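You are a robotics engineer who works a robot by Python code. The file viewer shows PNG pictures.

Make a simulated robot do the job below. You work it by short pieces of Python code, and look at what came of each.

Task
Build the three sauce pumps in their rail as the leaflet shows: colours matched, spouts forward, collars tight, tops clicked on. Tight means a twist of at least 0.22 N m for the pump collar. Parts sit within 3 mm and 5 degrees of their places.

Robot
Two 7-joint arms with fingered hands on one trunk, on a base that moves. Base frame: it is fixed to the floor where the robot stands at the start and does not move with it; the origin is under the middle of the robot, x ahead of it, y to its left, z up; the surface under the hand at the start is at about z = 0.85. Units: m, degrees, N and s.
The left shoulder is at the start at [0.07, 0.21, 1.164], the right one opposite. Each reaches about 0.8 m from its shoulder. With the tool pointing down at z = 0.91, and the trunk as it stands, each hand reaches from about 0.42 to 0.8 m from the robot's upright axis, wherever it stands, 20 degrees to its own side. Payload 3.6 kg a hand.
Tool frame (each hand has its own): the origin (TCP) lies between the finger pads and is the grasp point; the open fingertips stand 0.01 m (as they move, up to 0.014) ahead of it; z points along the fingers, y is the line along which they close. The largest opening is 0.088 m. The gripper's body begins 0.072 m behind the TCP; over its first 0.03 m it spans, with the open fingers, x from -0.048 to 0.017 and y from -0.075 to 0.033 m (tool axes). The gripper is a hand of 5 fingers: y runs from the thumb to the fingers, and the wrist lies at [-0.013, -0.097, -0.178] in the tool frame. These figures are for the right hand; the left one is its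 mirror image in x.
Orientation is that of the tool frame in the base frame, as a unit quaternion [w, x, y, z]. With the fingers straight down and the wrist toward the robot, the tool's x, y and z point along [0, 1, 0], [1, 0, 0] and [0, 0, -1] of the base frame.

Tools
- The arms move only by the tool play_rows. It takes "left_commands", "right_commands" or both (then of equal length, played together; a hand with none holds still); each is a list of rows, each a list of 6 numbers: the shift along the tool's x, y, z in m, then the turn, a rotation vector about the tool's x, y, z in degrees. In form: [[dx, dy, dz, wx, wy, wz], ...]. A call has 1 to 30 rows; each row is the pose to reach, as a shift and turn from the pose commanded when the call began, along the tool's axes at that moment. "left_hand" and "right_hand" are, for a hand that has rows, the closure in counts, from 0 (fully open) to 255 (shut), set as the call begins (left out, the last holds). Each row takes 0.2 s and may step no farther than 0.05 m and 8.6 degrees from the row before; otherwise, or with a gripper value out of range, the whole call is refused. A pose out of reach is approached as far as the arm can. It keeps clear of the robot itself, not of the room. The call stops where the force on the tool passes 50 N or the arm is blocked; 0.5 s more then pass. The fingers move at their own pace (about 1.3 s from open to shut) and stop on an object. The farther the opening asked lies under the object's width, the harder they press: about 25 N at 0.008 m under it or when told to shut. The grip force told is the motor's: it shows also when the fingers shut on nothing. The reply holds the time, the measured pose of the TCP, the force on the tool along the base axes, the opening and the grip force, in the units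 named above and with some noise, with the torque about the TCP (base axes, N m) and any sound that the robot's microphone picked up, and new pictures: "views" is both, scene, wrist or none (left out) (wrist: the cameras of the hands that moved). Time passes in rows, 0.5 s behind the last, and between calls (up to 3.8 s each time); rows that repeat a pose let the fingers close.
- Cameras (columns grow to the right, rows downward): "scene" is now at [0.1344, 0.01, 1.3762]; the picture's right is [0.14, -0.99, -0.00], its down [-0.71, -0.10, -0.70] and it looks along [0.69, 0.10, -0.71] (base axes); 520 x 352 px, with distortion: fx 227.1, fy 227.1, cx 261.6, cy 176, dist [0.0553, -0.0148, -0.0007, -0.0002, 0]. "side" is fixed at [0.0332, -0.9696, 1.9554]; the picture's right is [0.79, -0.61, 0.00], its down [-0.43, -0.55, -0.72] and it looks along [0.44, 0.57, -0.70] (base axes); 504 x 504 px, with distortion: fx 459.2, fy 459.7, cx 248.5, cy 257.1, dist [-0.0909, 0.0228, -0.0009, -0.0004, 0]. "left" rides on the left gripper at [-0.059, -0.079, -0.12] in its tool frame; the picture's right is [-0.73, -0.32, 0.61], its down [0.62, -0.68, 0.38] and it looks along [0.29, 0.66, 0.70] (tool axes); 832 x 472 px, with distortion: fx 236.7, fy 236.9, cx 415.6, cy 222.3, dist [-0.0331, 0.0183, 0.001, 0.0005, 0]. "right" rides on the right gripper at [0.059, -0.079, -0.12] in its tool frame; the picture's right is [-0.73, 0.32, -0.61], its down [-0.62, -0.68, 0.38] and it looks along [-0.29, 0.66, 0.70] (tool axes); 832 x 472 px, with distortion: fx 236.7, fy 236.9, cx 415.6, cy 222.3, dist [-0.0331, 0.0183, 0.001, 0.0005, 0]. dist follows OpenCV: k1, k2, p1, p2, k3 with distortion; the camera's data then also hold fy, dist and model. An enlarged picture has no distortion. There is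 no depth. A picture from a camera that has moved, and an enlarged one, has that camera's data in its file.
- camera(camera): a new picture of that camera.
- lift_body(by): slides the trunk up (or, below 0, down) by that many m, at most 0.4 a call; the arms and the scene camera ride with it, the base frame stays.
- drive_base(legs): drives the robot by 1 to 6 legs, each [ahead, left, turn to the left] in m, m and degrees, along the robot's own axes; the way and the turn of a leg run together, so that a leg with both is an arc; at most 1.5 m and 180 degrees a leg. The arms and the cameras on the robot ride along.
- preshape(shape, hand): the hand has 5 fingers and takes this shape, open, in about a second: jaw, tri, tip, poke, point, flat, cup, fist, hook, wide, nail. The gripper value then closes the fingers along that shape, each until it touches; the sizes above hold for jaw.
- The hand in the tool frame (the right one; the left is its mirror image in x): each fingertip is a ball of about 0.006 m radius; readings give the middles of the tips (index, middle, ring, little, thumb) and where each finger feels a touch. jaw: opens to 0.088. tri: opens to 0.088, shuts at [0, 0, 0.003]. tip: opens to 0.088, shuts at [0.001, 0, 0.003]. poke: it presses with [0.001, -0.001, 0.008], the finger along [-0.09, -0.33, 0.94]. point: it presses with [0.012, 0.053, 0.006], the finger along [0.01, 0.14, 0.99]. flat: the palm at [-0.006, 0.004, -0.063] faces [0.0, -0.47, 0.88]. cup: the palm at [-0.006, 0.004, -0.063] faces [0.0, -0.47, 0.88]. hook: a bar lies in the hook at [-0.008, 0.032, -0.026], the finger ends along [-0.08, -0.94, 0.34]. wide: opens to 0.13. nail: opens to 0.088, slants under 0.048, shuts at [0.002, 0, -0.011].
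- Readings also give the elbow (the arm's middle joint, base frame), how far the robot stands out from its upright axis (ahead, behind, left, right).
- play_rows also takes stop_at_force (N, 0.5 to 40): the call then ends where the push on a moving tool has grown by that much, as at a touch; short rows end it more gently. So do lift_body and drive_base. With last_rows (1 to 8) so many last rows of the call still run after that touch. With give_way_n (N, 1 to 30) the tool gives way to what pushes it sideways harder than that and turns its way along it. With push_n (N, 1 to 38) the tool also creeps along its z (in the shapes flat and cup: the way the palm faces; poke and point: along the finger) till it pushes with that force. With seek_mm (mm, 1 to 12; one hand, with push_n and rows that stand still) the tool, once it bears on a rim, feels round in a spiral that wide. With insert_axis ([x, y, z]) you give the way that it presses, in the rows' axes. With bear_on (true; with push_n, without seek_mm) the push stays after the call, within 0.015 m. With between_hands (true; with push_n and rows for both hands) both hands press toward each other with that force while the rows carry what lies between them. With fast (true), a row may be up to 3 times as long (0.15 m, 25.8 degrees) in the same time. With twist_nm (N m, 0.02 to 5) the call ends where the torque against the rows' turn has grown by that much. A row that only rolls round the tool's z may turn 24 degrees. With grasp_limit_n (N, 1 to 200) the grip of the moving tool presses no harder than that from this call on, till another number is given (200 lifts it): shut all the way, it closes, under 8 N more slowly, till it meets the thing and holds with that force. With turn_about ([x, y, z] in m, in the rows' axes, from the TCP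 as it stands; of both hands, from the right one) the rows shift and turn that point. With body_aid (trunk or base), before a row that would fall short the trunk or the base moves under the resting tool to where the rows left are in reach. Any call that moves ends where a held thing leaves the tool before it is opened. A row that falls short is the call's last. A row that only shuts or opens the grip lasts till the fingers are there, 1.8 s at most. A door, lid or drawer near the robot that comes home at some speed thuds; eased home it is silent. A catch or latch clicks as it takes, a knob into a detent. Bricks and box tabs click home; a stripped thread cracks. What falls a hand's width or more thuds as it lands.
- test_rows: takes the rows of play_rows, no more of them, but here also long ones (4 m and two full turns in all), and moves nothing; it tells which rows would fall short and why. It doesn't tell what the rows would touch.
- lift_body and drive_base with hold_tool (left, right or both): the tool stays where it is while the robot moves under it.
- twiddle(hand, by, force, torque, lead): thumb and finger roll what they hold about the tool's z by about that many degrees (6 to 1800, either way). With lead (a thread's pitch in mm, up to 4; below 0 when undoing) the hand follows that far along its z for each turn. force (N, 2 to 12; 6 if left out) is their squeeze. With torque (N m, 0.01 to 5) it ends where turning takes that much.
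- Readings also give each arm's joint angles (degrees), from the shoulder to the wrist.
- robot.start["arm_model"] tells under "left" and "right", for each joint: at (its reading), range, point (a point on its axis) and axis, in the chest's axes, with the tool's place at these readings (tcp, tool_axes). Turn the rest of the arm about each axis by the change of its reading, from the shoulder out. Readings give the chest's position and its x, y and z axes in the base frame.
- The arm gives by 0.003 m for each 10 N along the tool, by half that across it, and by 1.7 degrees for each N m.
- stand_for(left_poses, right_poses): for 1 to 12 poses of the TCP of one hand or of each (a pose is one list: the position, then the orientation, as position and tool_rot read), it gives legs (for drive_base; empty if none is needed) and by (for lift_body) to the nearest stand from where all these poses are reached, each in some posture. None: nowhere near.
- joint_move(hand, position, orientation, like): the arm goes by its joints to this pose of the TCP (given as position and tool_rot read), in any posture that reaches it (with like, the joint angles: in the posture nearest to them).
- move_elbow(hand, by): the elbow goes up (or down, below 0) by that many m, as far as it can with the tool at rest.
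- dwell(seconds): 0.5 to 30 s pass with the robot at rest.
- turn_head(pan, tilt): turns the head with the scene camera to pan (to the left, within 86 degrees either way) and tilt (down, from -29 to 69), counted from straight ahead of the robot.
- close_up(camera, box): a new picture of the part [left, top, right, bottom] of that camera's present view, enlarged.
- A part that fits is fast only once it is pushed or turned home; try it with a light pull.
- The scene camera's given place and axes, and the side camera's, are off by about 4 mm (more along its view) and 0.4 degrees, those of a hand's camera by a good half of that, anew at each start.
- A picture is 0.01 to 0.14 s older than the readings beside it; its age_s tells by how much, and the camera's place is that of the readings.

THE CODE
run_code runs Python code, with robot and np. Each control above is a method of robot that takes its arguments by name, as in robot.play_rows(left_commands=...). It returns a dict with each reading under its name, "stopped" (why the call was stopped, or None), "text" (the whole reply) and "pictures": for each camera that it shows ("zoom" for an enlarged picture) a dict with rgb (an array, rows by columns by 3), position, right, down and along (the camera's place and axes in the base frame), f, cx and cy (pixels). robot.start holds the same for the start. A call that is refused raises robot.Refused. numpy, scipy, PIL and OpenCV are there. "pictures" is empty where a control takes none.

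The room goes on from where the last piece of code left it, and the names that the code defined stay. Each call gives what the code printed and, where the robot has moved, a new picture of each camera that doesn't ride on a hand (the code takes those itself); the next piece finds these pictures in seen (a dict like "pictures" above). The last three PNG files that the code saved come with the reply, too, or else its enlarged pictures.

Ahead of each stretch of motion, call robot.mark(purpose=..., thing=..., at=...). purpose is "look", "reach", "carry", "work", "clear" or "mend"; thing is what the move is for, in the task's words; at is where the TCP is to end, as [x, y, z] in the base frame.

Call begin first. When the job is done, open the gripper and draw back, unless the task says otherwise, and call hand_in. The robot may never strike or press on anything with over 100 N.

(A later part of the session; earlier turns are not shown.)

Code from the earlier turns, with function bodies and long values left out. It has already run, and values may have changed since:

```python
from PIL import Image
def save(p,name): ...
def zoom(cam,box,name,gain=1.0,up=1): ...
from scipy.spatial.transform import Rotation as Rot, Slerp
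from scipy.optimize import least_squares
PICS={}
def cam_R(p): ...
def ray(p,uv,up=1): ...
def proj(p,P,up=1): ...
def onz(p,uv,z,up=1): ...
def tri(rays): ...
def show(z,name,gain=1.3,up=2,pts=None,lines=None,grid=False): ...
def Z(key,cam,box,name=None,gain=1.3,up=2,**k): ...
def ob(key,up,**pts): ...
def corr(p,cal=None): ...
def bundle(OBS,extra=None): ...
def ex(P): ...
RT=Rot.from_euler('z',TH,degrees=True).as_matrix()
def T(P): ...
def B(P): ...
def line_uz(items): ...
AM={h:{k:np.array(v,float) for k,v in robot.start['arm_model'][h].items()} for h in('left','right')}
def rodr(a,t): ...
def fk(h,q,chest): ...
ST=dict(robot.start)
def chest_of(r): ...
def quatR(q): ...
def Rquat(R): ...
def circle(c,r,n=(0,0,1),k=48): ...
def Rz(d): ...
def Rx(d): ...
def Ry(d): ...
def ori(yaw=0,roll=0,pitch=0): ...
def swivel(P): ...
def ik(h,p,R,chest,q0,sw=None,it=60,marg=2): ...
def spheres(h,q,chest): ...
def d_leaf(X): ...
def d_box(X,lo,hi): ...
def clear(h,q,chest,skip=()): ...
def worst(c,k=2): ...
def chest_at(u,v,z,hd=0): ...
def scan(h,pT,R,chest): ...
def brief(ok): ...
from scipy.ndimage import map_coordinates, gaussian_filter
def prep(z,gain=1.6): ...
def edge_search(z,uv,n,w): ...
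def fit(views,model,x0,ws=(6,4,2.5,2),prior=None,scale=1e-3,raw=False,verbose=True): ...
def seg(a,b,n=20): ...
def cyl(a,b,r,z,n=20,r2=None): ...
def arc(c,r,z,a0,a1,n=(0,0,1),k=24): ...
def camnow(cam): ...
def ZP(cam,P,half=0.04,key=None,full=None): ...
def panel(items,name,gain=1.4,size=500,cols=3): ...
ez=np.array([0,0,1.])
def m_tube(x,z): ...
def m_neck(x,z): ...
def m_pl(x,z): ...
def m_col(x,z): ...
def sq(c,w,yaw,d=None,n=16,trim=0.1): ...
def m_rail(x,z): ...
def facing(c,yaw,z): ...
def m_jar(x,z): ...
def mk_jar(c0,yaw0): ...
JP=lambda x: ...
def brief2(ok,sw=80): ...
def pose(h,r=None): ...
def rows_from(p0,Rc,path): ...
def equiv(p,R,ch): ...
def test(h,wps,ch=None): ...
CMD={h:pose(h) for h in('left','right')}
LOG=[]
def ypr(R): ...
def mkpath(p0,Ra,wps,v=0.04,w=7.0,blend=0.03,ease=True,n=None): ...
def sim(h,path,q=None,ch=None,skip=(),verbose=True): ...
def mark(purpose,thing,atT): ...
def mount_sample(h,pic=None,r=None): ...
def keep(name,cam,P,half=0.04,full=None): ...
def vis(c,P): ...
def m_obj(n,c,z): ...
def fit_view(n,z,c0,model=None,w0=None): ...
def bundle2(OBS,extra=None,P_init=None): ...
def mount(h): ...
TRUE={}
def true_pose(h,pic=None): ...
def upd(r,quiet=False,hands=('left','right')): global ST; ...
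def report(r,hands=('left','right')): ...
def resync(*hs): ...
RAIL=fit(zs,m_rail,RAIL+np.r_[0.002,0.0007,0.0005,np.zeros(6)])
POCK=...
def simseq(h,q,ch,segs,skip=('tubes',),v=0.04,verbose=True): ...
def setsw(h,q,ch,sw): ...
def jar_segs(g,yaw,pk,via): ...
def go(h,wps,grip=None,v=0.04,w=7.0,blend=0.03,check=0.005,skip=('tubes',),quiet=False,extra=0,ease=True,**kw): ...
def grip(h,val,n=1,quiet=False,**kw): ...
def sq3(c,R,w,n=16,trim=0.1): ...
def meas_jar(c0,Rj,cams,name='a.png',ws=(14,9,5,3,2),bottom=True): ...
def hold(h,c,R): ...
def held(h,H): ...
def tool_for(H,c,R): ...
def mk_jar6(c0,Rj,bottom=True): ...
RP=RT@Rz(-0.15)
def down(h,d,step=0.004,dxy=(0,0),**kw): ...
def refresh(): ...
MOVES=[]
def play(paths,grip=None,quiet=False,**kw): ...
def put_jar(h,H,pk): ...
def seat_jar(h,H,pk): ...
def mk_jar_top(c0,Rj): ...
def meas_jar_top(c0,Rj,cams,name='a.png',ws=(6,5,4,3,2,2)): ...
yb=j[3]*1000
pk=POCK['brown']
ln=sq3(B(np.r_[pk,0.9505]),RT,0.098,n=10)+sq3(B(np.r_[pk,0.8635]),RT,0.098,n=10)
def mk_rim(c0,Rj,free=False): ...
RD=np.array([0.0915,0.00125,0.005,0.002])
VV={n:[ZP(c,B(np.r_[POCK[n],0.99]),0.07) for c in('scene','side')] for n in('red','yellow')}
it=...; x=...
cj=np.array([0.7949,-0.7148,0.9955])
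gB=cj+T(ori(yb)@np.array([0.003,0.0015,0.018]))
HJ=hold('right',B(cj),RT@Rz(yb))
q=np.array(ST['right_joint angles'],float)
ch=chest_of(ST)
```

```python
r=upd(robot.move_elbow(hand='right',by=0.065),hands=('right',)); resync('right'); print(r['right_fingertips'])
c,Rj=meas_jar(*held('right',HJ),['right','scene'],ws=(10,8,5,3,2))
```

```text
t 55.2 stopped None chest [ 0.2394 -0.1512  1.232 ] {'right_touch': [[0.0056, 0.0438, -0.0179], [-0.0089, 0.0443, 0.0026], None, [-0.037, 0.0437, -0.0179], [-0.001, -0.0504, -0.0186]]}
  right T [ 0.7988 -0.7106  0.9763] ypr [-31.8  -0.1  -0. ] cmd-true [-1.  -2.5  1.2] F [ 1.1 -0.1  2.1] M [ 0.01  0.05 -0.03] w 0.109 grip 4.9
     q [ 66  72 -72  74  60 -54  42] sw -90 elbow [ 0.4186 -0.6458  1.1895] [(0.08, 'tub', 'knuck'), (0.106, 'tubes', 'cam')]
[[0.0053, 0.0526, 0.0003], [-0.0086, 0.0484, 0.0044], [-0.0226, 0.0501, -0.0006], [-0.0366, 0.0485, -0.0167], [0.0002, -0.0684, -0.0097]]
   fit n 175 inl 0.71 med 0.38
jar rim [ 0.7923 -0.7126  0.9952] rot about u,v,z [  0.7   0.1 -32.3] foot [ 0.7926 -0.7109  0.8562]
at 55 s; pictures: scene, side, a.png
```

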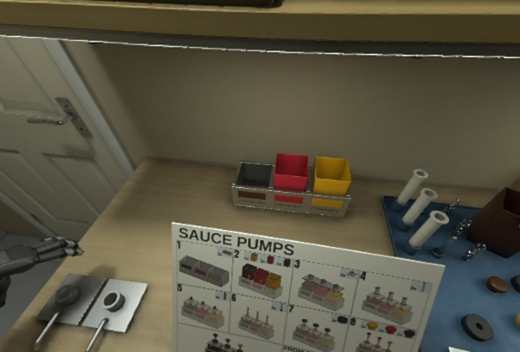

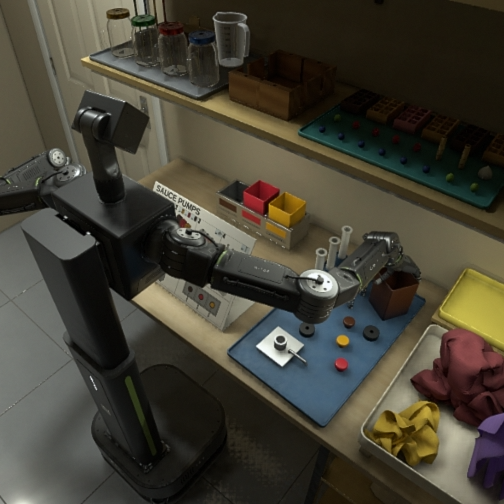

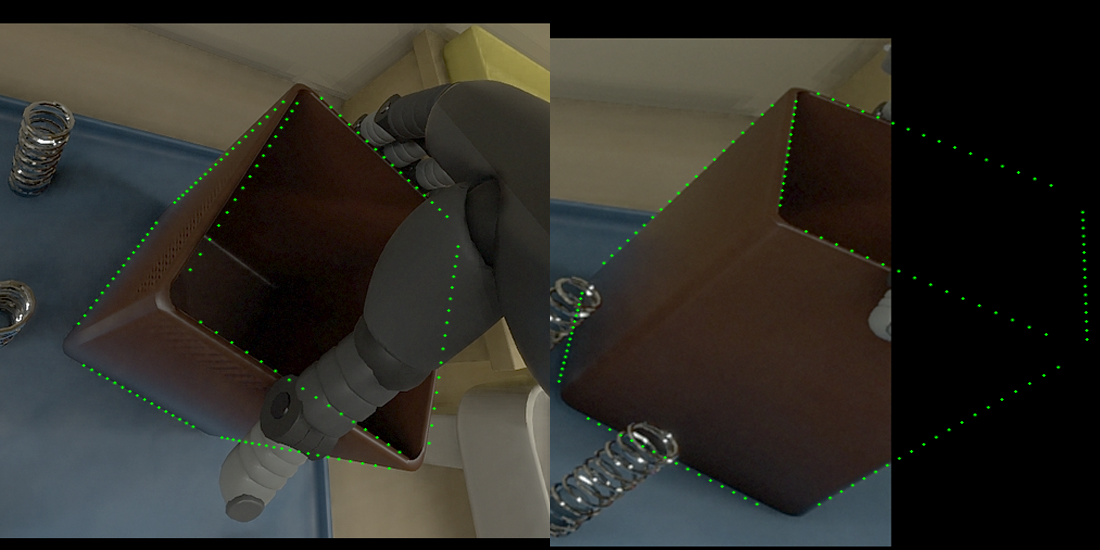

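```python
cj=T(c); cj[2]=0.9955; yb=-32.2
gB=cj+T(ori(yb)@np.array([0.003,0.0,0.0115]))
mark('mend','brown jar',gB)
path=mkpath(*CMD['right'],[(gB,ori(yb))],n=2,ease=False)
play({'right':[CMD['right']]+path},grip={'right':20},quiet=True)
r=grip('right',255,grasp_limit_n=16); print(r['right_fingertips'])
```

```text
t 59.4 stopped None chest [ 0.2393 -0.1513  1.232 ] {'left_mean force': [-0.12, 0.02, 0.09], 'right_mean force': [0.08, 0.01, 0.76], 'right_touch': [[0.0063, 0.0472, -0.0103], [-0.0089, 0.0474, 0.0029], [-0.0226, 0.0457, -0.0019], None, [0.0008, -0.0473, -0.0088]]}
  right T [ 0.793  -0.7125  0.9858] ypr [-32.4   0.   -0. ] cmd-true [ 0.9  2.4 -1.8] F [ 1.1 -1.3  1.6] M [ 0.   -0.07  0.  ] w 0.0939 grip 16.1
     q [ 66  73 -71  76  60 -55  43] sw -91 elbow [ 0.4138 -0.6498  1.1917] [(0.081, 'tub', 'knuck'), (0.111, 'tubes', 'cam')]
[[0.0054, 0.0526, 0.0003], [-0.0092, 0.0494, 0.0032], [-0.0231, 0.0507, -0.0005], [-0.0364, 0.0448, -0.0149], [0.0018, -0.0515, -0.0003]]
at 59 s; pictures: scene, side
```

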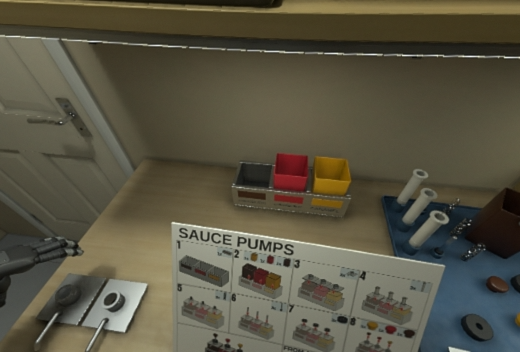

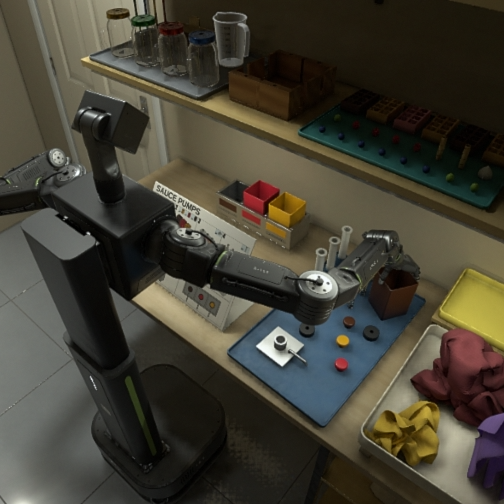

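```python
HJ=hold('right',B(cj),RT@Rz(yb))
mark('carry','brown jar',np.r_[POCK['brown'],0.994])
p=T(CMD['right'][0])
r=go('right',[(p+[0,0,0.085],ori(yb)),([0.765,-0.70,1.09],ori(-28)),([0.645,-0.63,1.09],ori(-5)),([0.638,-0.43,1.09],ori(0)),([0.71,-0.32,1.075],ori(0))],blend=0.025)
c,Rj=meas_jar(*held('right',HJ),['right','scene','side'],ws=(14,10,8,6,4,3,2)); HJ=hold('right',c,Rj); print(HJ[0])
pT,Rt=tool_for(HJ,B(np.r_[POCK['brown'],1.104]),RP); print(pT,ypr(Rt))
q=np.array(ST['right_joint angles'],float); ch=chest_of(ST)
for sw in(None,-95,-100):
    q1=setsw('right',q,ch,sw) if sw else q
    print(sw,fk('right',q1,ch)[2][3][2].round(3),end='')
    simseq('right',q1,ch,[[([0.74,-0.10,1.07],Rt)],[([0.76,-0.055,1.09],Rt),(pT,Rt)],[(pT-[0,0,0.10],Rt)]])
```

```text
sim right rows 17 worst (0.049, 'led', 'wrist', 3) err 0.0 end q [ 93  56 -90 129  58 -80  75] sw -90 elbow [ 0.4971 -0.6012  1.2449]
t 64.2 stopped None chest [ 0.2386 -0.15    1.2338] {'right_touch': [[0.0058, 0.0481, -0.0088], [-0.0088, 0.0482, 0.0033], [-0.0223, 0.048, -0.0015], [-0.0359, 0.0449, -0.0098], [0.0001, -0.0461, -0.006]]}
  right T [ 0.7101 -0.3225  1.0772] ypr [ 0.1  0.1 -0.1] cmd-true [-0.1  2.5 -2.2] F [ 0.2 -0.3 -1.2] M [ 0.01 -0.   -0.01] w 0.0846 grip 16.2
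     q [ 98  57 -94 130  59 -79  76] sw -87 elbow [ 0.4952 -0.6088  1.2571] [(0.064, 'led', 'wrist'), (0.072, 'shelf', 'wrist')]
   fit n 295 inl 0.87 med 0.47
jar rim [ 0.7097 -0.3225  1.0859] rot about u,v,z [-1.3 -1.2 -0.9] foot [ 0.7126 -0.3257  0.947 ]
[-0.     -0.0004 -0.0088]
[ 0.8626 -0.0494  1.0952] [0.8588 1.4438 1.0888]
None 1.258    [0.023 led/elbow sw-79 ez1.28 e0] [0.017 led/elbow sw-81 ez1.27 e0] [0.040 led/elbow sw-80 ez1.22 e0] [  89   -5 -101   58   61  -64   72]
-95 1.255    [0.023 led/elbow sw-79 ez1.28 e0] [0.017 led/elbow sw-81 ez1.27 e0] [0.040 led/elbow sw-80 ez1.22 e0] [  89   -5 -101   58   61  -64   72]
-100 1.254    [0.023 led/elbow sw-79 ez1.28 e0] [0.017 led/elbow sw-81 ez1.27 e0] [0.040 led/elbow sw-80 ez1.22 e0] [  89   -5 -101   58   61  -64   72]
at 64 s; pictures: scene, side, a.png
```

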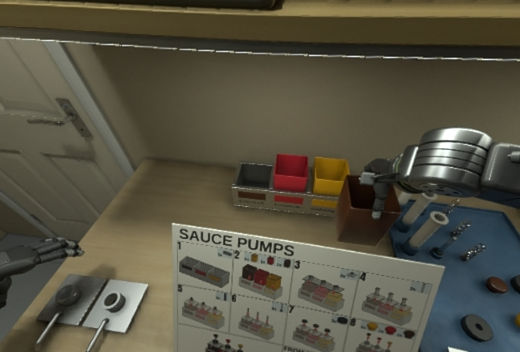

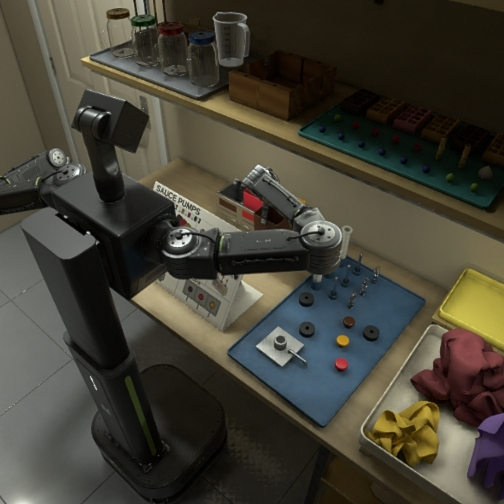

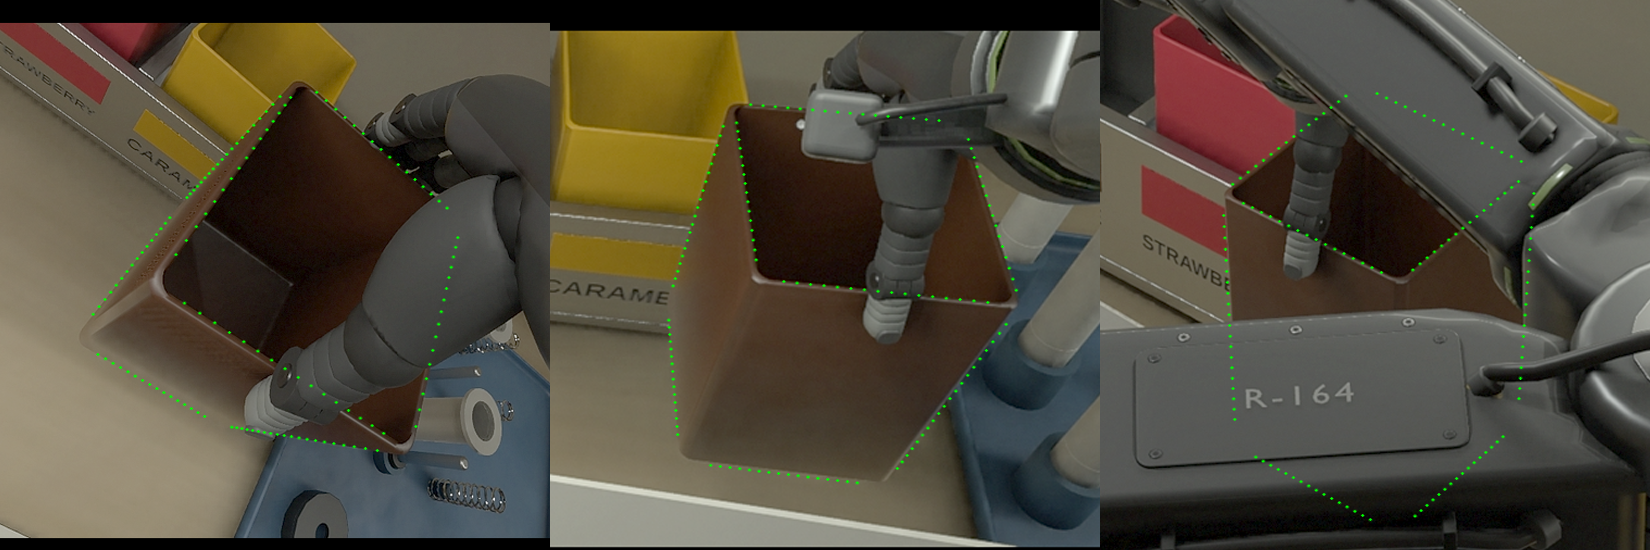

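```python
r=go('right',[([0.725,-0.16,1.07],Rt),([0.735,-0.045,1.097],Rt),(pT+[0,0,0.002],Rt)],blend=0.025)
c,Rj=meas_jar(*held('right',HJ),['right','scene','side'],ws=(12,10,8,6,4,3,2)); HJ=hold('right',c,Rj); print(HJ[0],POCK['brown'])
```

```text
sim right rows 12 worst (0.004, 'led', 'elbow', 6) err 0.0 end q [100  -4 -98  59  71 -70  67] sw -78 elbow [ 0.605  -0.31    1.2815]
Traceback (most recent call last):
  File "code52", line 2, in <module>
    r=go('right',[([0.725,-0.16,1.07],Rt),([0.735,-0.045,1.097],Rt),(pT+[0,0,0.002],Rt)],blend=0.025)
  File "code29", line 6, in go
    if W[0]<check: raise RuntimeError(f'clearance {W}')
                   ^^^^^^^^^^^^^^^^^^^^^^^^^^^^^^^^^^^^
RuntimeError: clearance (0.004, 'led', 'elbow', 6)
at 64 s; pictures: none, as the robot has not moved
```

```python
q=np.array(ST['right_joint angles'],float); c0=chest_of(ST); print(clear('right',q,c0))
for dz in(0,-0.025,-0.05):
    ch=(c0[0]+[0,0,dz],c0[1]); print('dz',dz)
    q1=simseq('right',q,ch,[[([0.725,-0.16,1.06],Rt),([0.74,-0.047,1.097],Rt),(pT,Rt)],[(pT-[0,0,0.10],Rt)]])
    for nm,pick,zh,zl,ro,yp in(('tube',[0.725,-0.492,0.997],1.18,1.05,45,-15),('spring',[0.788,-0.626,0.915],1.105,1.05,0,-15),('collar',[0.652,-0.502,0.868],1.11,1.04,0,0)):
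        for n in('brown','yellow'):
            pk=POCK[n]; qs=ik('right',B(pick),ori(yp,ro),ch,[75,68,-92,80,80,-40,30],-85,it=150)[0]; print('  ',nm,n,end='')
            simseq('right',qs,ch,[[(np.r_[pick[:2],zh-0.06],ori(yp,ro)),([0.78,-0.40,zh-0.02],ori(10,ro)),([0.80,pk[1]-0.02,zh],ori(25,ro)),(np.r_[pk,zh],ori(25,ro))],[(np.r_[pk,zl],ori(25,ro))]])
```

```text
{'leaf': (0.079, 'cam'), 'shelf': (0.072, 'wrist'), 'led': (0.064, 'wrist'), 'wall': (0.277, 'knuck'), 'table': (0.249, 'knuck'), 'tubes': (0.162, 'knuck'), 'tub': (0.249, 'elbow'), 'rail': (0.166, 'knuck')}
dz 0
    [0.006 led/elbow sw-79 ez1.28 e0] [0.036 led/elbow sw-78 ez1.23 e0] [  90   -5 -103   58   63  -63   73]
   tube brown    [-0.017 led/fore sw-69 ez1.34 e91] [0.002 led/fore sw-62 ez1.33 e138] [-66 146  56 100 133 -12  28]
   tube yellow    [-0.005 led/fore sw-65 ez1.33 e3] [0.001 led/fore sw-54 ez1.32 e27] [-66 144  44  82 164 -27 -10]
   spring brown    [0.042 led/wrist sw-105 ez1.23 e0] [0.028 leaf/elbow sw-105 ez1.20 e0] [ 82   1 -77  63  55 -67  38]
   spring yellow    [0.043 led/wrist sw-106 ez1.21 e0] [0.062 shelf/wrist sw-105 ez1.18 e0] [ 77  35 -72  86  64 -66  25]
   collar brown    [-0.014 shelf/fore sw-69 ez1.34 e122] [0.011 led/fore sw-64 ez1.33 e143] [-66 146  59 109  50 -28  82]
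   collar yellow    [-0.023 led/fore sw-66 ez1.33 e2] [0.002 led/fore sw-58 ez1.33 e15] [-66 146  50  92  87 -30  38]
dz -0.025
    [0.014 led/elbow sw-77 ez1.27 e0] [0.045 led/elbow sw-76 ez1.22 e0] [  93   -5 -103   59   66  -64   72]
   tube brown    [-0.010 led/fore sw-66 ez1.30 e0] [0.017 led/elbow sw-69 ez1.23 e0] [  96   11 -112   59  148  -29    7]
   tube yellow    [0.018 led/fore sw-72 ez1.30 e0] [0.033 led/fore sw-71 ez1.23 e0] [  97   38 -113   66  158  -44  -14]
   spring brown    [0.042 led/wrist sw-102 ez1.22 e0] [0.025 leaf/upper sw-102 ez1.19 e0] [ 86   1 -79  63  59 -68  38]
   spring yellow    [0.043 led/wrist sw-104 ez1.20 e0] [0.062 shelf/wrist sw-103 ez1.18 e0] [ 81  36 -74  86  67 -67  25]
   collar brown    [-0.004 shelf/fore sw-70 ez1.31 e117] [0.026 shelf/elbow sw-65 ez1.31 e134] [-66 146  62 109  53 -30  79]
   collar yellow    [-0.014 led/fore sw-69 ez1.31 e0] [0.018 led/fore sw-61 ez1.31 e9] [-66 146  55  90  90 -35  34]
dz -0.05
    [0.023 led/elbow sw-75 ez1.26 e0] [0.038 leaf/upper sw-75 ez1.21 e0] [  96   -5 -103   59   69  -65   71]
   tube brown    [-0.000 led/fore sw-65 ez1.29 e0] [0.030 led/elbow sw-68 ez1.22 e0] [  99   11 -112   60  149  -30    9]
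   tube yellow    [0.026 led/fore sw-72 ez1.28 e0] [0.042 led/fore sw-71 ez1.22 e0] [ 100   38 -113   67  158  -45  -12]
   spring brown    [0.040 leaf/upper sw-98 ez1.22 e0] [0.020 leaf/upper sw-98 ez1.19 e0] [ 90   1 -81  62  64 -68  38]
   spring yellow    [0.043 led/wrist sw-101 ez1.20 e0] [0.062 shelf/wrist sw-100 ez1.18 e0] [ 87  36 -77  86  71 -67  25]
   collar brown    [0.005 led/fore sw-72 ez1.29 e112] [0.045 shelf/elbow sw-67 ez1.29 e127] [-66 146  65 108  56 -32  76]
   collar yellow    [-0.005 led/fore sw-72 ez1.29 e0] [0.033 led/fore sw-64 ez1.28 e4] [-66 146  59  88  93 -40  31]
at 64 s; pictures: none, as the robot has not moved
```

```python
upd(robot.lift_body(by=-0.035),True); resync()
r=go('right',[([0.725,-0.17,1.05],Rt),([0.742,-0.047,1.097],Rt),(pT+[0,0,0.002],Rt)],blend=0.022)
c,Rj=meas_jar(*held('right',HJ),['right','scene','side'],ws=(12,10,8,6,4,3,2)); HJ=hold('right',c,Rj); print(HJ[0],POCK['brown'])
```

```text
sim right rows 12 worst (0.018, 'led', 'elbow', 7) err 0.0 end q [104  -5 -97  57  75 -72  65] sw -76 elbow [ 0.6009 -0.3069  1.2658]
t 67.5 stopped stopped in row 10 (right hand): the arm was blocked (forearm on something outside); the commanded pose is now the measured one chest [ 0.239  -0.1511  1.1977] {'right_touch': [[0.0065, 0.048, -0.008], [-0.0091, 0.048, 0.0043], [-0.0229, 0.0478, -0.0006], None, [0.0008, -0.0462, -0.0074]], 'the right forearm leant on something, up to 28 N': '', 'stops so far': 1, 'stopped in row 10 (right hand)': 'the arm was blocked (forearm on something outside); the commanded pose is now the measured one'}
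  right T [ 0.7455 -0.0633  1.0885] ypr [0.4 0.8 1.5] cmd-true [0. 0. 0.] F [-0.2 -1.  -1.4] M [ 0.04 -0.01 -0.02] w 0.0845 grip 16.1
     q [ 120    3 -110   93   83  -69   92] sw -57 elbow [ 0.5781 -0.3519  1.3419] [(-0.011, 'shelf', 'elbow'), (0.0, 'led', 'elbow')]
   fit n 324 inl 0.84 med 0.37
jar rim [ 0.747  -0.0634  1.0971] rot about u,v,z [-0.5 -0.3 -0.7] foot [ 0.7477 -0.0646  0.9581]
[ 0.0001  0.0013 -0.0087] [ 0.8623 -0.0496]
at 68 s; pictures: scene, side, a.png
```

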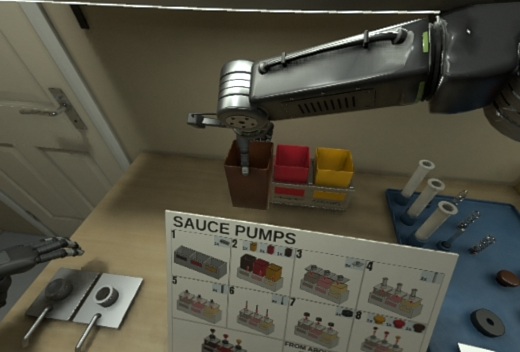

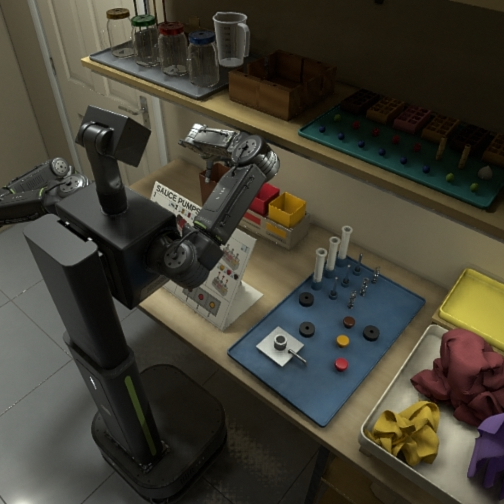

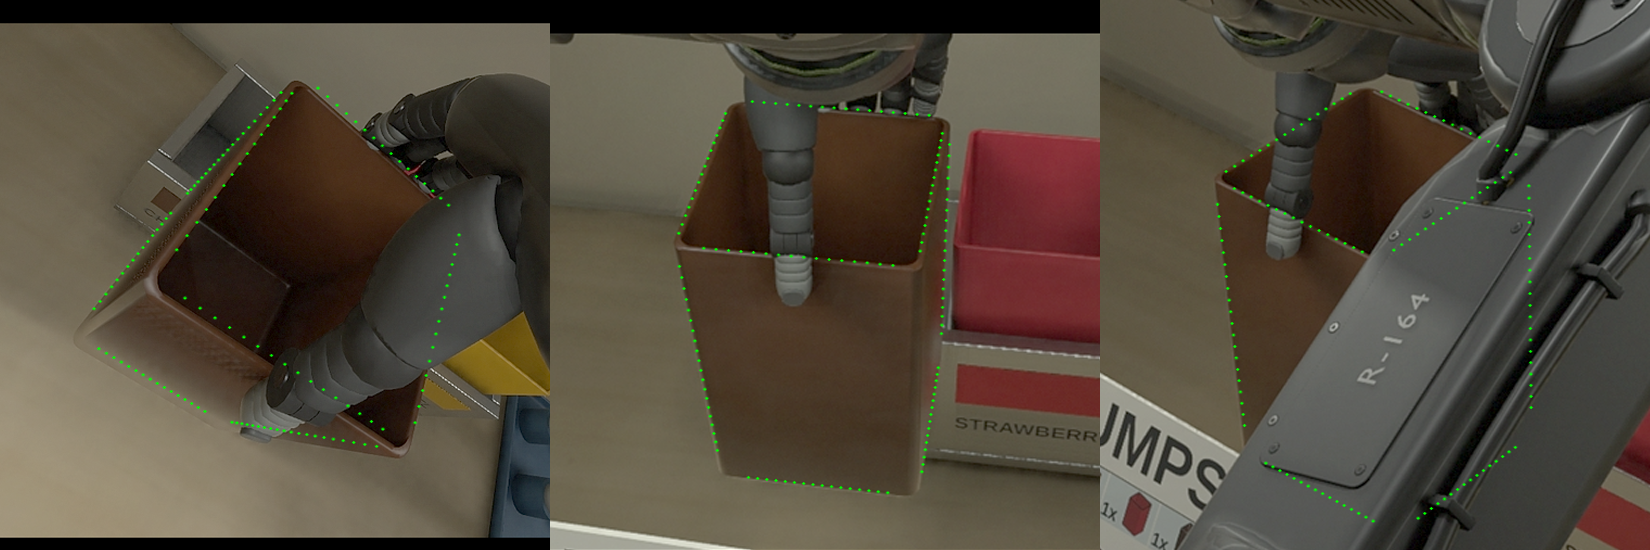

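```python
def trace(h,q,path,ch):
    q=np.array(q,float)
    for i,(p,R) in enumerate(path):
        q,ep,er,s=ik(h,p,R,ch,q,None,marg=0.5); print('   ',i,T(p),np.round(q).astype(int),'sw',round(s),worst(clear(h,q,ch,('tubes',)),1))
M=MOVES[-1]; print(M['q0'],M['q1']); trace('right',M['q0'],M['path'],M['ch'])
print(LOG[-1]['text'][-900:])
z=Z('side_wide2','side',[60,0,360,300],'a.png',1.5,2)
a=PICS['side_wide']['rgb'].astype(float); b=z['rgb'].astype(float); d=np.abs(gaussian_filter(a/a[:200].mean()-b/b[:200].mean(),(1,1,0))).mean(2)
Image.fromarray(np.clip(d*500,0,255).astype(np.uint8)).save('b.png')
for M in MOVES:
    q=M['q0']
    for p,R in M['path']: q=ik(M['h'],p,R,M['ch'],q,None,marg=0.5)[0]
    print(M['h'],len(M['path']),np.round(M['q0']).astype(int),np.round(M['q1']).astype(int),np.round(M['q1']-q,1))
```

```text
[ 97.8  57.  -93.9 129.8  59.  -78.7  76.2] [ 119.7    3.  -109.7   93.2   82.7  -69.4   92.3]
    0 [ 0.712  -0.3035  1.0442] [ 98  53 -94 128  59 -79  78] sw -87 [(0.061, 'leaf', 'cam')]
    1 [ 0.7157 -0.2654  1.0459] [ 99  46 -95 125  60 -80  83] sw -85 [(0.065, 'leaf', 'cam')]
    2 [ 0.7194 -0.2273  1.0475] [102  38 -97 122  61 -80  87] sw -82 [(0.069, 'leaf', 'cam')]
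    3 [ 0.7231 -0.1892  1.0492] [103  31 -98 118  63 -80  90] sw -80 [(0.061, 'led', 'elbow')]
    4 [ 0.7274 -0.1524  1.0568] [104  24 -98 112  65 -80  92] sw -78 [(0.045, 'led', 'elbow')]
    5 [ 0.7324 -0.1168  1.0703] [106  17 -98 106  68 -80  92] sw -76 [(0.031, 'led', 'elbow')]
    6 [ 0.7373 -0.0812  1.084 ] [108  10 -98  99  71 -80  91] sw -74 [(0.021, 'led', 'elbow')]
    7 [ 0.7476 -0.0514  1.0954] [109   4 -97  91  73 -80  89] sw -73 [(0.018, 'led', 'elbow')]
    8 [ 0.782  -0.0478  1.0971] [107   2 -97  82  73 -78  82] sw -74 [(0.023, 'led', 'elbow')]
    9 [ 0.8203 -0.0485  1.0971] [106   0 -97  71  73 -75  75] sw -75 [(0.03, 'led', 'elbow')]
    10 [ 0.8491 -0.0491  1.0972] [104  -3 -97  62  74 -73  68] sw -76 [(0.038, 'led', 'elbow')]
    11 [ 0.8626 -0.0494  1.0972] [103  -5 -97  56  75 -72  65] sw -76 [(0.042, 'led', 'elbow')]
47, 0.052, 0.0006], [-0.0083, 0.0508, 0.0044], [-0.0222, 0.0502, 0.0], [-0.0364, 0.0448, -0.0149], [0.001, -0.052, 0.0009]]
right_touch: [[0.0065, 0.048, -0.008], [-0.0091, 0.048, 0.0043], [-0.0229, 0.0478, -0.0006], -, [0.0008, -0.0462, -0.0074]]
right_joint angles: [119.7, 3.0, -109.7, 93.2, 82.7, -69.4, 92.3]
right_elbow: [0.6421, -0.214, 1.3419]
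right joints allow a turn about the tool's z of: [40.0, -120.0]
the right forearm leant on something, up to 28 N
trunk travel left (down, up): [-0.733, 0.207]
robot x, y, heading: [0.2635, -0.0963, 12.7]
stands out: [0.572, 0.267, 0.585, 0.274]
chest position: [0.2667, -0.0939, 1.1977]
chest axes: [[0.9763, 0.2166, -0.0004], [-0.2166, 0.9763, 0.0003], [0.0005, -0.0002, 1.0]]
head pan, tilt: [8.3, 45.4]
stops so far: 1
stopped in row 10 (right hand): the arm was blocked (forearm on something outside); the commanded pose is now the measured one
left 9 [ 105   12 -105   77   74  -69   69] [  97   12 -110   77   65  -60   76] [ 0.6  0.  -0.6  0.3  0.4  0.4  0.2]
left 8 [  97   12 -110   77   65  -60   76] [  96   12 -110   78   64  -60   78] [ 1.6  0.8  1.3  1.2  1.5 -1.4 -1.2]
left 1 [  96   12 -110   78   64  -60   78] [  96   12 -110   78   64  -60   78] [ 0.3  0.4 -0.   1.  -0.3 -0.2  0.5]
left 20 [  96   12 -110   78   64  -60   78] [ 108  134 -114  120  100  -60  -48] [-0.4  1.2 -0.1  0.2  0.5  0.7 -1.2]
right 20 [ 32 111 -38 113  85 -47  33] [ 45  65 -27  76  49 -72  30] [-0.7  1.4 -0.5  2.   1.   0.   1.3]
right 4 [ 45  65 -27  76  49 -72  30] [ 38  63 -27  74  47 -65  32] [-1.5  0.9  0.7  2.1  0.  -0.3  1.1]
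right 1 [ 38  63 -27  74  47 -65  32] [ 38  63 -27  74  47 -65  32] [-1.3  1.1  0.3  2.3  0.1 -0.1  1.3]
right 3 [ 66  72 -72  74  60 -54  42] [ 66  73 -71  76  60 -55  43] [-0.1  0.8  0.4  1.1 -0.1 -0.6  0.4]
right 1 [ 66  73 -71  76  60 -55  43] [ 66  73 -71  76  60 -55  43] [ 0.2  0.9  0.1  1.2 -0.1 -0.6  0.5]
right 17 [ 66  73 -71  76  60 -55  43] [ 98  57 -94 130  59 -79  76] [ 5.2  0.4 -5.   0.9  1.3  1.9  1.6]
right 12 [ 98  57 -94 130  59 -79  76] [ 120    3 -110   93   83  -69   92] [ 16.2   8.  -12.5  36.7   8.1   2.7  27.5]
at 68 s; pictures: a.png, b.png
```

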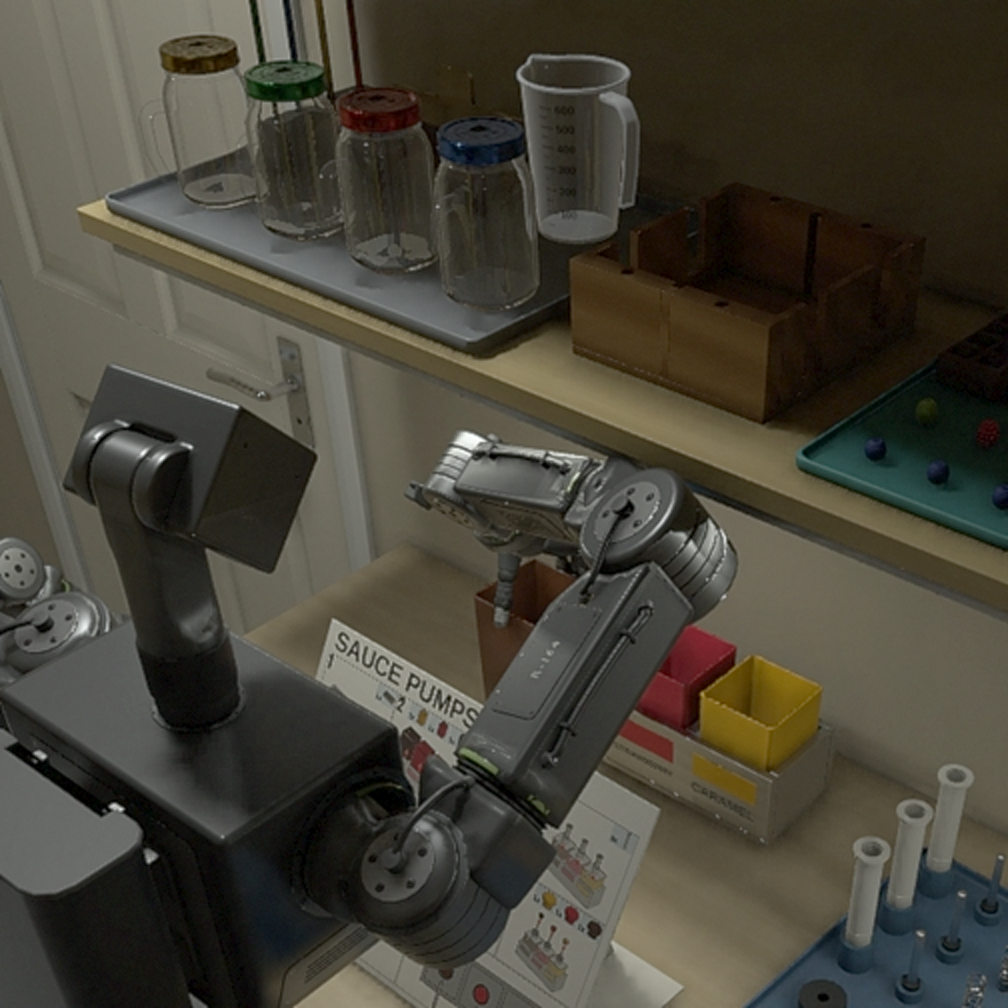

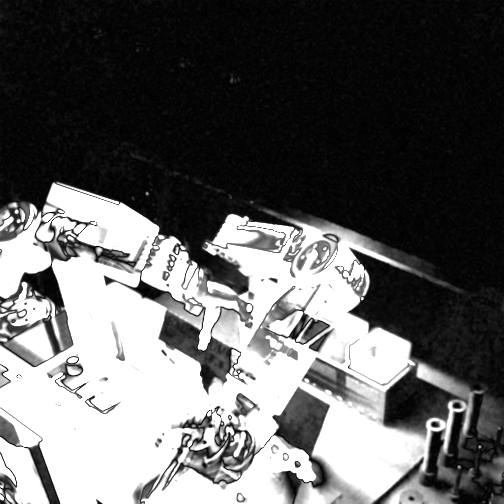

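```python
def spheres(h,q,chest):
    p,R,P,A=fk(h,q,chest); S=[]
    def sg(a,b,r,n,nm):
        for t in np.linspace(0,1,n): S.append((a+(b-a)*t,r,nm))
    sg(P[2],P[3],0.052,6,'upper'); S.append((P[3],0.063,'elbow')); sg(P[3],P[4],0.056,4,'link4'); sg(P[4],P[5],0.046,9,'fore'); S.append((P[5],0.052,'wrist')); S.append((P[6],0.045,'j7'))
    sx=1 if h=='right' else -1
    for c,r,nm in [((-0.013,-0.045,-0.11),0.04,'cuff'),((-0.013,-0.015,-0.08),0.033,'palm'),((-0.013,0.015,-0.06),0.03,'knuck'),((0.059,-0.079,-0.12),0.028,'cam')]:
        S.append((p+R@(np.array(c)*[sx,1,1]),r,nm))
    return S
q=np.array(ST['right_joint angles'],float); ch=chest_of(ST); print(clear('right',q,ch))
def jmargin(h,q): rg=AM[h]['range']; m=np.minimum(q-rg[:,0],rg[:,1]-q); return m.min(),int(m.argmin())+1
def jlin(h,q0,q1,ch,n=10,show_=True,skip=('tubes',)):
    W=(9,); pts=[]
    for t in np.linspace(0,1,n+1):
        q=q0+(q1-q0)*t; p,R,P,A=fk(h,q,ch); c=worst(clear(h,q,ch,skip),1)[0]; W=min(W,c); pts.append((p,R))
        if show_: print('   ',round(t,2),T(p),np.round(ypr(R)),c,'ez',round(P[3][2],3))
    return W,pts
pT,Rt=tool_for(HJ,B(np.r_[POCK['brown'],1.106]),RP); print(pT,ypr(Rt))
for sw in(-70,-75):
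    q1=ik('right',B(pT),Rt,ch,q,sw,it=150)[0]; print(np.round(q1)); jlin('right',q,q1,ch)
```

```text
{'leaf': (0.112, 'cam'), 'shelf': (-0.007, 'link4'), 'led': (-0.011, 'link4'), 'wall': (0.238, 'knuck'), 'table': (0.26, 'knuck'), 'tubes': (0.315, 'elbow'), 'tub': (0.461, 'upper'), 'rail': (0.164, 'knuck')}
[ 0.8608 -0.0495  1.0973] [0.9244 1.3156 1.7832]
[ 106.   -6. -102.   56.   81.  -70.   65.]
    0.0 [ 0.7436 -0.0615  1.0903] [0. 1. 1.] (-0.011, 'led', 'link4') ez 1.343
    0.1 [ 0.7564 -0.0561  1.0934] [1. 1. 1.] (-0.011, 'led', 'link4') ez 1.337
    0.2 [ 0.7691 -0.0516  1.096 ] [1. 1. 1.] (-0.009, 'led', 'link4') ez 1.33
    0.3 [ 0.7816 -0.0481  1.0983] [1. 1. 1.] (-0.006, 'led', 'link4') ez 1.324
    0.4 [ 0.7939 -0.0455  1.1   ] [1. 1. 1.] (-0.002, 'led', 'link4') ez 1.318
    0.5 [ 0.8059 -0.0438  1.1012] [1. 1. 1.] (0.002, 'led', 'link4') ez 1.311
    0.6 [ 0.8176 -0.0431  1.1018] [1. 2. 1.] (0.006, 'led', 'link4') ez 1.305
    0.7 [ 0.829  -0.0433  1.1018] [1. 2. 1.] (0.011, 'led', 'link4') ez 1.298
    0.8 [ 0.84   -0.0445  1.1011] [1. 2. 1.] (0.016, 'led', 'link4') ez 1.291
    0.9 [ 0.8506 -0.0466  1.0996] [1. 1. 1.] (0.021, 'led', 'link4') ez 1.285
    1.0 [ 0.8608 -0.0495  1.0973] [1. 1. 2.] (0.027, 'led', 'link4') ez 1.278
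[104.  -5. -98.  56.  76. -72.  64.]
    0.0 [ 0.7436 -0.0615  1.0903] [0. 1. 1.] (-0.011, 'led', 'link4') ez 1.343
    0.1 [ 0.7564 -0.055   1.0944] [1. 1. 1.] (-0.01, 'led', 'link4') ez 1.336
    0.2 [ 0.7691 -0.0497  1.0979] [1. 1. 1.] (-0.008, 'led', 'link4') ez 1.328
    0.3 [ 0.7816 -0.0456  1.1009] [2. 1. 1.] (-0.005, 'led', 'link4') ez 1.321
    0.4 [ 0.7939 -0.0426  1.1031] [2. 2. 0.] (-0.0, 'led', 'link4') ez 1.314
    0.5 [ 0.806  -0.0409  1.1046] [2. 2. 0.] (0.005, 'led', 'link4') ez 1.306
    0.6 [ 0.8178 -0.0403  1.1052] [2. 2. 0.] (0.01, 'led', 'link4') ez 1.299
    0.7 [ 0.8292 -0.0409  1.1049] [2. 2. 1.] (0.016, 'led', 'link4') ez 1.291
    0.8 [ 0.8403 -0.0427  1.1035] [1. 2. 1.] (0.022, 'led', 'link4') ez 1.284
    0.9 [ 0.8508 -0.0455  1.101 ] [1. 2. 1.] (0.028, 'led', 'link4') ez 1.276
    1.0 [ 0.8608 -0.0495  1.0973] [1. 1. 2.] (0.035, 'led', 'link4') ez 1.269
at 68 s; pictures: none, as the robot has not moved
```

```python
mark('mend','brown jar',T(CMD['right'][0]))
r=upd(robot.move_elbow(hand='right',by=-0.03),hands=('right',)); resync('right')
q=np.array(ST['right_joint angles'],float); ch=chest_of(ST)
q1=ik('right',B(pT),Rt,ch,q,-72,it=150)[0]; print(np.round(q1)); W,_=jlin('right',q,q1,ch,5)
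```

```text
t 68.6 stopped None chest [ 0.2395 -0.1482  1.195 ] {'right_touch': [[0.0059, 0.0484, -0.0087], [-0.0095, 0.0474, 0.0043], [-0.0235, 0.0476, -0.0007], None, [0.0012, -0.0456, -0.0058]], 'the right forearm leant on something, up to 17 N': '', 'stops so far': 1}
  right T [ 0.7463 -0.0618  1.0886] ypr [0.5 0.6 1.5] cmd-true [-0.8 -1.5 -0.1] F [ 0.1 -0.  -1.5] M [ 0.05  0.03 -0.04] w 0.0845 grip 16.5
     q [ 113    5 -102   93   76  -77   91] sw -67 elbow [ 0.5922 -0.3637  1.3119] [(0.008, 'led', 'link4'), (0.012, 'shelf', 'elbow')]
[ 106.   -5. -101.   57.   79.  -71.   65.]
    0.0 [ 0.744  -0.0597  1.0888] [0. 1. 1.] (0.008, 'led', 'link4') ez 1.311
    0.2 [ 0.7688 -0.0527  1.0918] [1. 1. 2.] (0.011, 'led', 'link4') ez 1.304
    0.4 [ 0.7931 -0.0482  1.0943] [1. 1. 2.] (0.015, 'led', 'link4') ez 1.297
    0.6 [ 0.8167 -0.0461  1.0961] [1. 1. 2.] (0.02, 'led', 'link4') ez 1.289
    0.8 [ 0.8393 -0.0466  1.0972] [1. 1. 2.] (0.025, 'led', 'link4') ez 1.281
    1.0 [ 0.8608 -0.0495  1.0973] [1. 1. 2.] (0.03, 'led', 'link4') ez 1.274
at 69 s; pictures: scene, side
```

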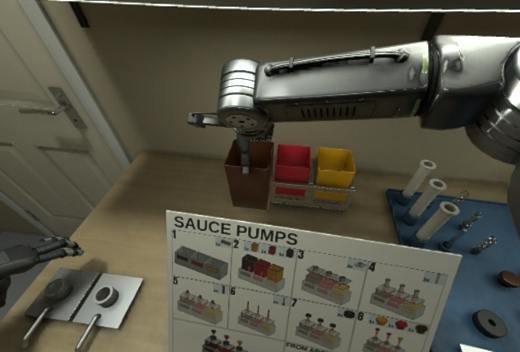

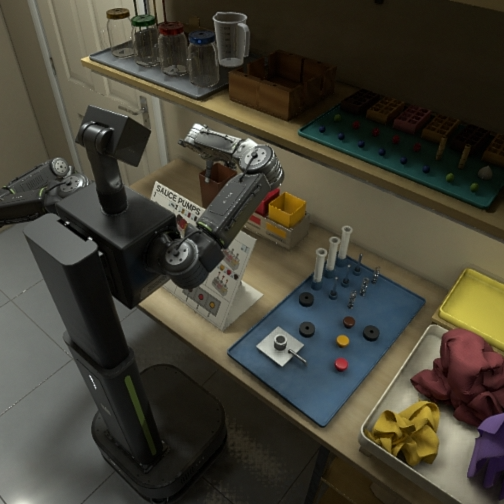

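```python
def fit(views,model,x0,ws=(6,4,2.5,2),prior=None,scale=1e-3,raw=False,verbose=True,mm=False,ref=None):
    x=np.array(x0,float); V=[]
    for z in views: prep(z); V.append(z if raw else corr(z))
    for w in ws:
        D=[]
        for z in V:
            L=model(x,z)
            if not len(L): D.append(None); continue
            X=np.vstack(L); ppm=z['f']/np.median((X-z['position'])@z['along'])*1e-3
            UV=[proj(z,l) for l in L]; N=[]
            for u in UV:
                t=np.gradient(u,axis=0); t/=np.linalg.norm(t,axis=1)[:,None]+1e-9; N.append(np.c_[-t[:,1],t[:,0]])
            n=np.vstack(N); wp=max(2,w*ppm) if mm else w
            e,ok,m=edge_search(z,np.vstack(UV),n,wp); sig=np.hypot(0.5,0.2*ppm) if mm else 0.6
            D.append((e,n,ok,0.6/max(sig,0.25*wp if mm else 0)))
        def f(x):
            r=[(((proj(z,np.vstack(model(x,z)))-d[0])*d[1]).sum(1))[d[2]]*d[3] for z,d in zip(V,D) if d is not None]
            if prior: r.append(np.array(prior(x),float).ravel())
            return np.concatenate(r)
        s=least_squares(f,x,loss='cauchy',f_scale=0.6,x_scale=scale); x=s.x
    fit.q=(len(s.fun),round(float((np.abs(s.fun)<1).mean()),2),round(float(np.median(np.abs(s.fun))),2))
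    if verbose: print('   fit n,inl,med',fit.q)
    return x
def meas_jar(c0,Rj,cams,name='a.png',ws=(5,4,3,2,1.5,1,0.7),bottom=True):
    vs=[ZP(c,c0-0.06*Rj[:,2],0.11) for c in cams]; m=mk_jar6(c0,Rj,bottom)
    x=fit(vs,m,np.r_[c0,0,0,0],ws=ws,mm=True)
    panel([(z,c0-0.05*Rj[:,2],0.115,(lambda zc:m(x,zc))) for z in vs],name,size=550,gain=1.6)
    R=Rot.from_rotvec(x[3:6]*10).as_matrix()@Rj
    print('jar rim',T(x[:3]),'rot about u,v,z',np.round(Rot.from_matrix(RT.T@R).as_rotvec(degrees=True),1),'foot',T(x[:3]-0.139*R[:,2])); return x[:3],R
def jmove(h,pT,R,like,quiet=False):
    r=robot.joint_move(hand=h,position=[float(v) for v in B(pT)],orientation=Rquat(R),like=[float(v) for v in like])
    upd(r,True); CMD[h]=(B(pT),R) if not r['stopped'] else TRUE[h]
    if not quiet: report(r,(h,))
    return r
mark('carry','brown jar',np.r_[POCK['brown'],0.996])
r=jmove('right',pT,Rt,q1)
c,Rj=meas_jar(*held('right',HJ),['right','scene','side']); HJ=hold('right',c,Rj); print(HJ[0],POCK['brown'])
```

```text
t 70.1 stopped None chest [ 0.2398 -0.1484  1.195 ] {'right_touch': [[0.0069, 0.0475, -0.0086], [-0.0079, 0.0479, 0.0041], [-0.0229, 0.0485, -0.0011], None, [-0.0003, -0.0456, -0.0051]], 'stops so far': 1}
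  right T [ 0.8624 -0.0492  1.098 ] ypr [0.9 1.1 1.7] cmd-true [-1.6 -0.3 -0.6] F [-0.5  0.4 -0.6] M [-0.04  0.01  0.02] w 0.0843 grip 16.3
     q [ 106   -5 -100   57   78  -71   65] sw -73 elbow [ 0.6004 -0.3101  1.2733] [(0.031, 'led', 'link4'), (0.043, 'shelf', 'link4')]
   fit n,inl,med (332, 0.88, 0.35)
jar rim [ 0.8617 -0.0495  1.106 ] rot about u,v,z [-0.7  0.8  0.8] foot [ 0.8598 -0.0512  0.967 ]
[-0.0001 -0.0009 -0.008 ] [ 0.8623 -0.0496]
at 70 s; pictures: scene, side, a.png
```

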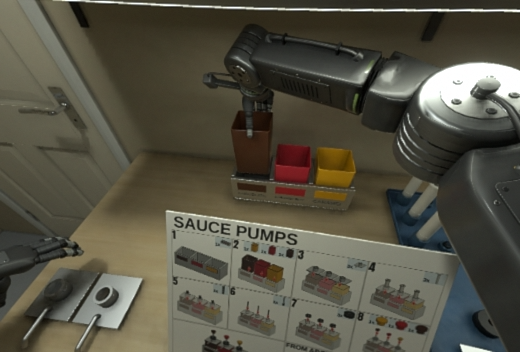

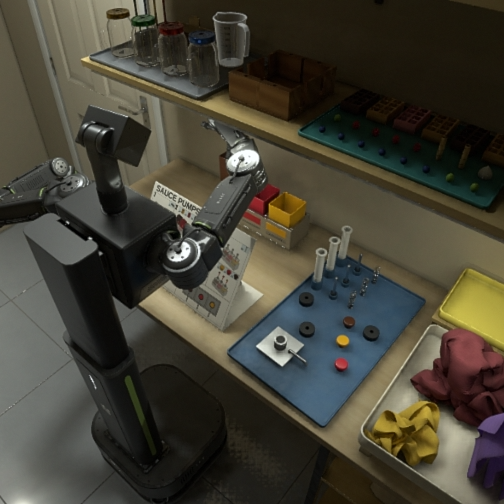

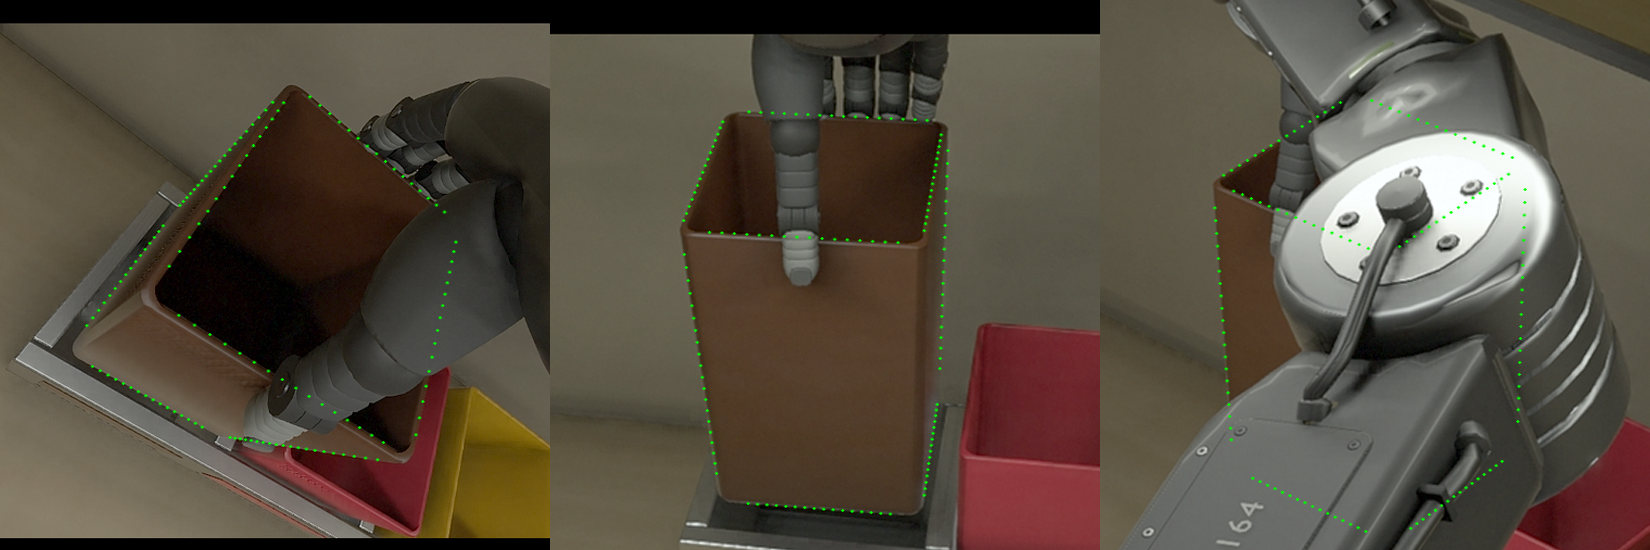

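```python
def sim(h,path,q=None,ch=None,skip=('tubes',),verbose=True):
    q=np.array(q if q is not None else ST[h+'_joint angles'],float); ch=ch or chest_of(ST); W=(9,); emax=0; JM=(999,0); j2=999
    for i,(p,R) in enumerate(path):
        q,ep,er,s=ik(h,p,R,ch,q,None,marg=0.5); c=worst(clear(h,q,ch,skip),1)[0]; emax=max(emax,ep); JM=min(JM,jmargin(h,q)); j2=min(j2,q[1])
        if c[0]<W[0]: W=c+(i,)
    sim.jm=JM; sim.j2=j2; sim.err=emax
    if verbose: print('  sim',h,'rows',len(path),'worst',W,'jmargin',round(JM[0],1),'J%d'%JM[1],'minJ2',round(j2),'err',round(emax,4),'end q',np.round(q).astype(int),'sw',round(s),'elbow',T(fk(h,q,ch)[2][3]))
    return q,W
def go(h,wps,grip=None,v=0.04,w=7.0,blend=0.03,check=0.012,jm=8,skip=('tubes',),quiet=False,extra=0,ease=True,**kw):
    path=mkpath(*CMD[h],wps,v=v,w=w,blend=blend,ease=ease)
    if check is not None:
        q,W=sim(h,path,skip=skip,verbose=not quiet)
        if W[0]<check or sim.jm[0]<jm or sim.err>0.001: raise RuntimeError(f'clearance {W} joint margin {sim.jm} err {sim.err}')
    return play({h:path+[path[-1]]*extra},grip={h:grip} if grip is not None else None,quiet=quiet,**kw)
resync('right')
put_jar('right',HJ,POCK['brown'])
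def meas_jar_top(c0,Rj,cams,name='a.png',ws=(3,2.5,2,1.5,1,0.7)):
    vs=[ZP(c,c0-0.02*Rj[:,2],0.075) for c in cams]; m=mk_jar_top(c0,Rj)
    x=fit(vs,m,np.r_[c0,0,0,0],ws=ws,mm=True)
    panel([(z,c0-0.02*Rj[:,2],0.085,(lambda zc:m(x,zc))) for z in vs],name,size=600,gain=1.6)
    R=Rot.from_rotvec(x[3:6]*10).as_matrix()@Rj
    print('jar rim',T(x[:3]),'rot about u,v,z',np.round(Rot.from_matrix(RT.T@R).as_rotvec(degrees=True),1),'foot',T(x[:3]-0.139*R[:,2])); return x[:3],R
c,Rj=meas_jar_top(*held('right',HJ),['right','scene','side'])
```

```text
sim right rows 9 worst (0.034, 'led', 'link4', 0) jmargin 10.3 J6 minJ2 -5 err 0.0 end q [  98   -4 -106   60   71  -64   73] sw -72 elbow [ 0.608  -0.3078  1.2288]
t 72.3 stopped None chest [ 0.2412 -0.1483  1.1949] {'right_touch': [[0.0057, 0.0479, -0.0076], [-0.0091, 0.0479, 0.0039], [-0.0224, 0.047, -0.0009], None, [0.0012, -0.0462, -0.0051]], 'stops so far': 1}
  right T [ 0.8616 -0.049   1.0036] ypr [-0.  2.  1.] cmd-true [ 1.5 -0.3  2.4] F [-0.1 -0.1 -1.4] M [-0.03  0.01  0.02] w 0.0853 grip 16.0
     q [ 93  -3 -97  61  63 -69  72] sw -82 elbow [ 0.6133 -0.3189  1.208 ] [(0.037, 'leaf', 'upper'), (0.075, 'rail', 'knuck')]
   fit n,inl,med (218, 0.82, 0.45)
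jar rim [ 0.8605 -0.0489  1.0135] rot about u,v,z [ 0.1 -0.3 -1. ] foot [ 0.8611 -0.0486  0.8745]
at 72 s; pictures: scene, side, a.png
```

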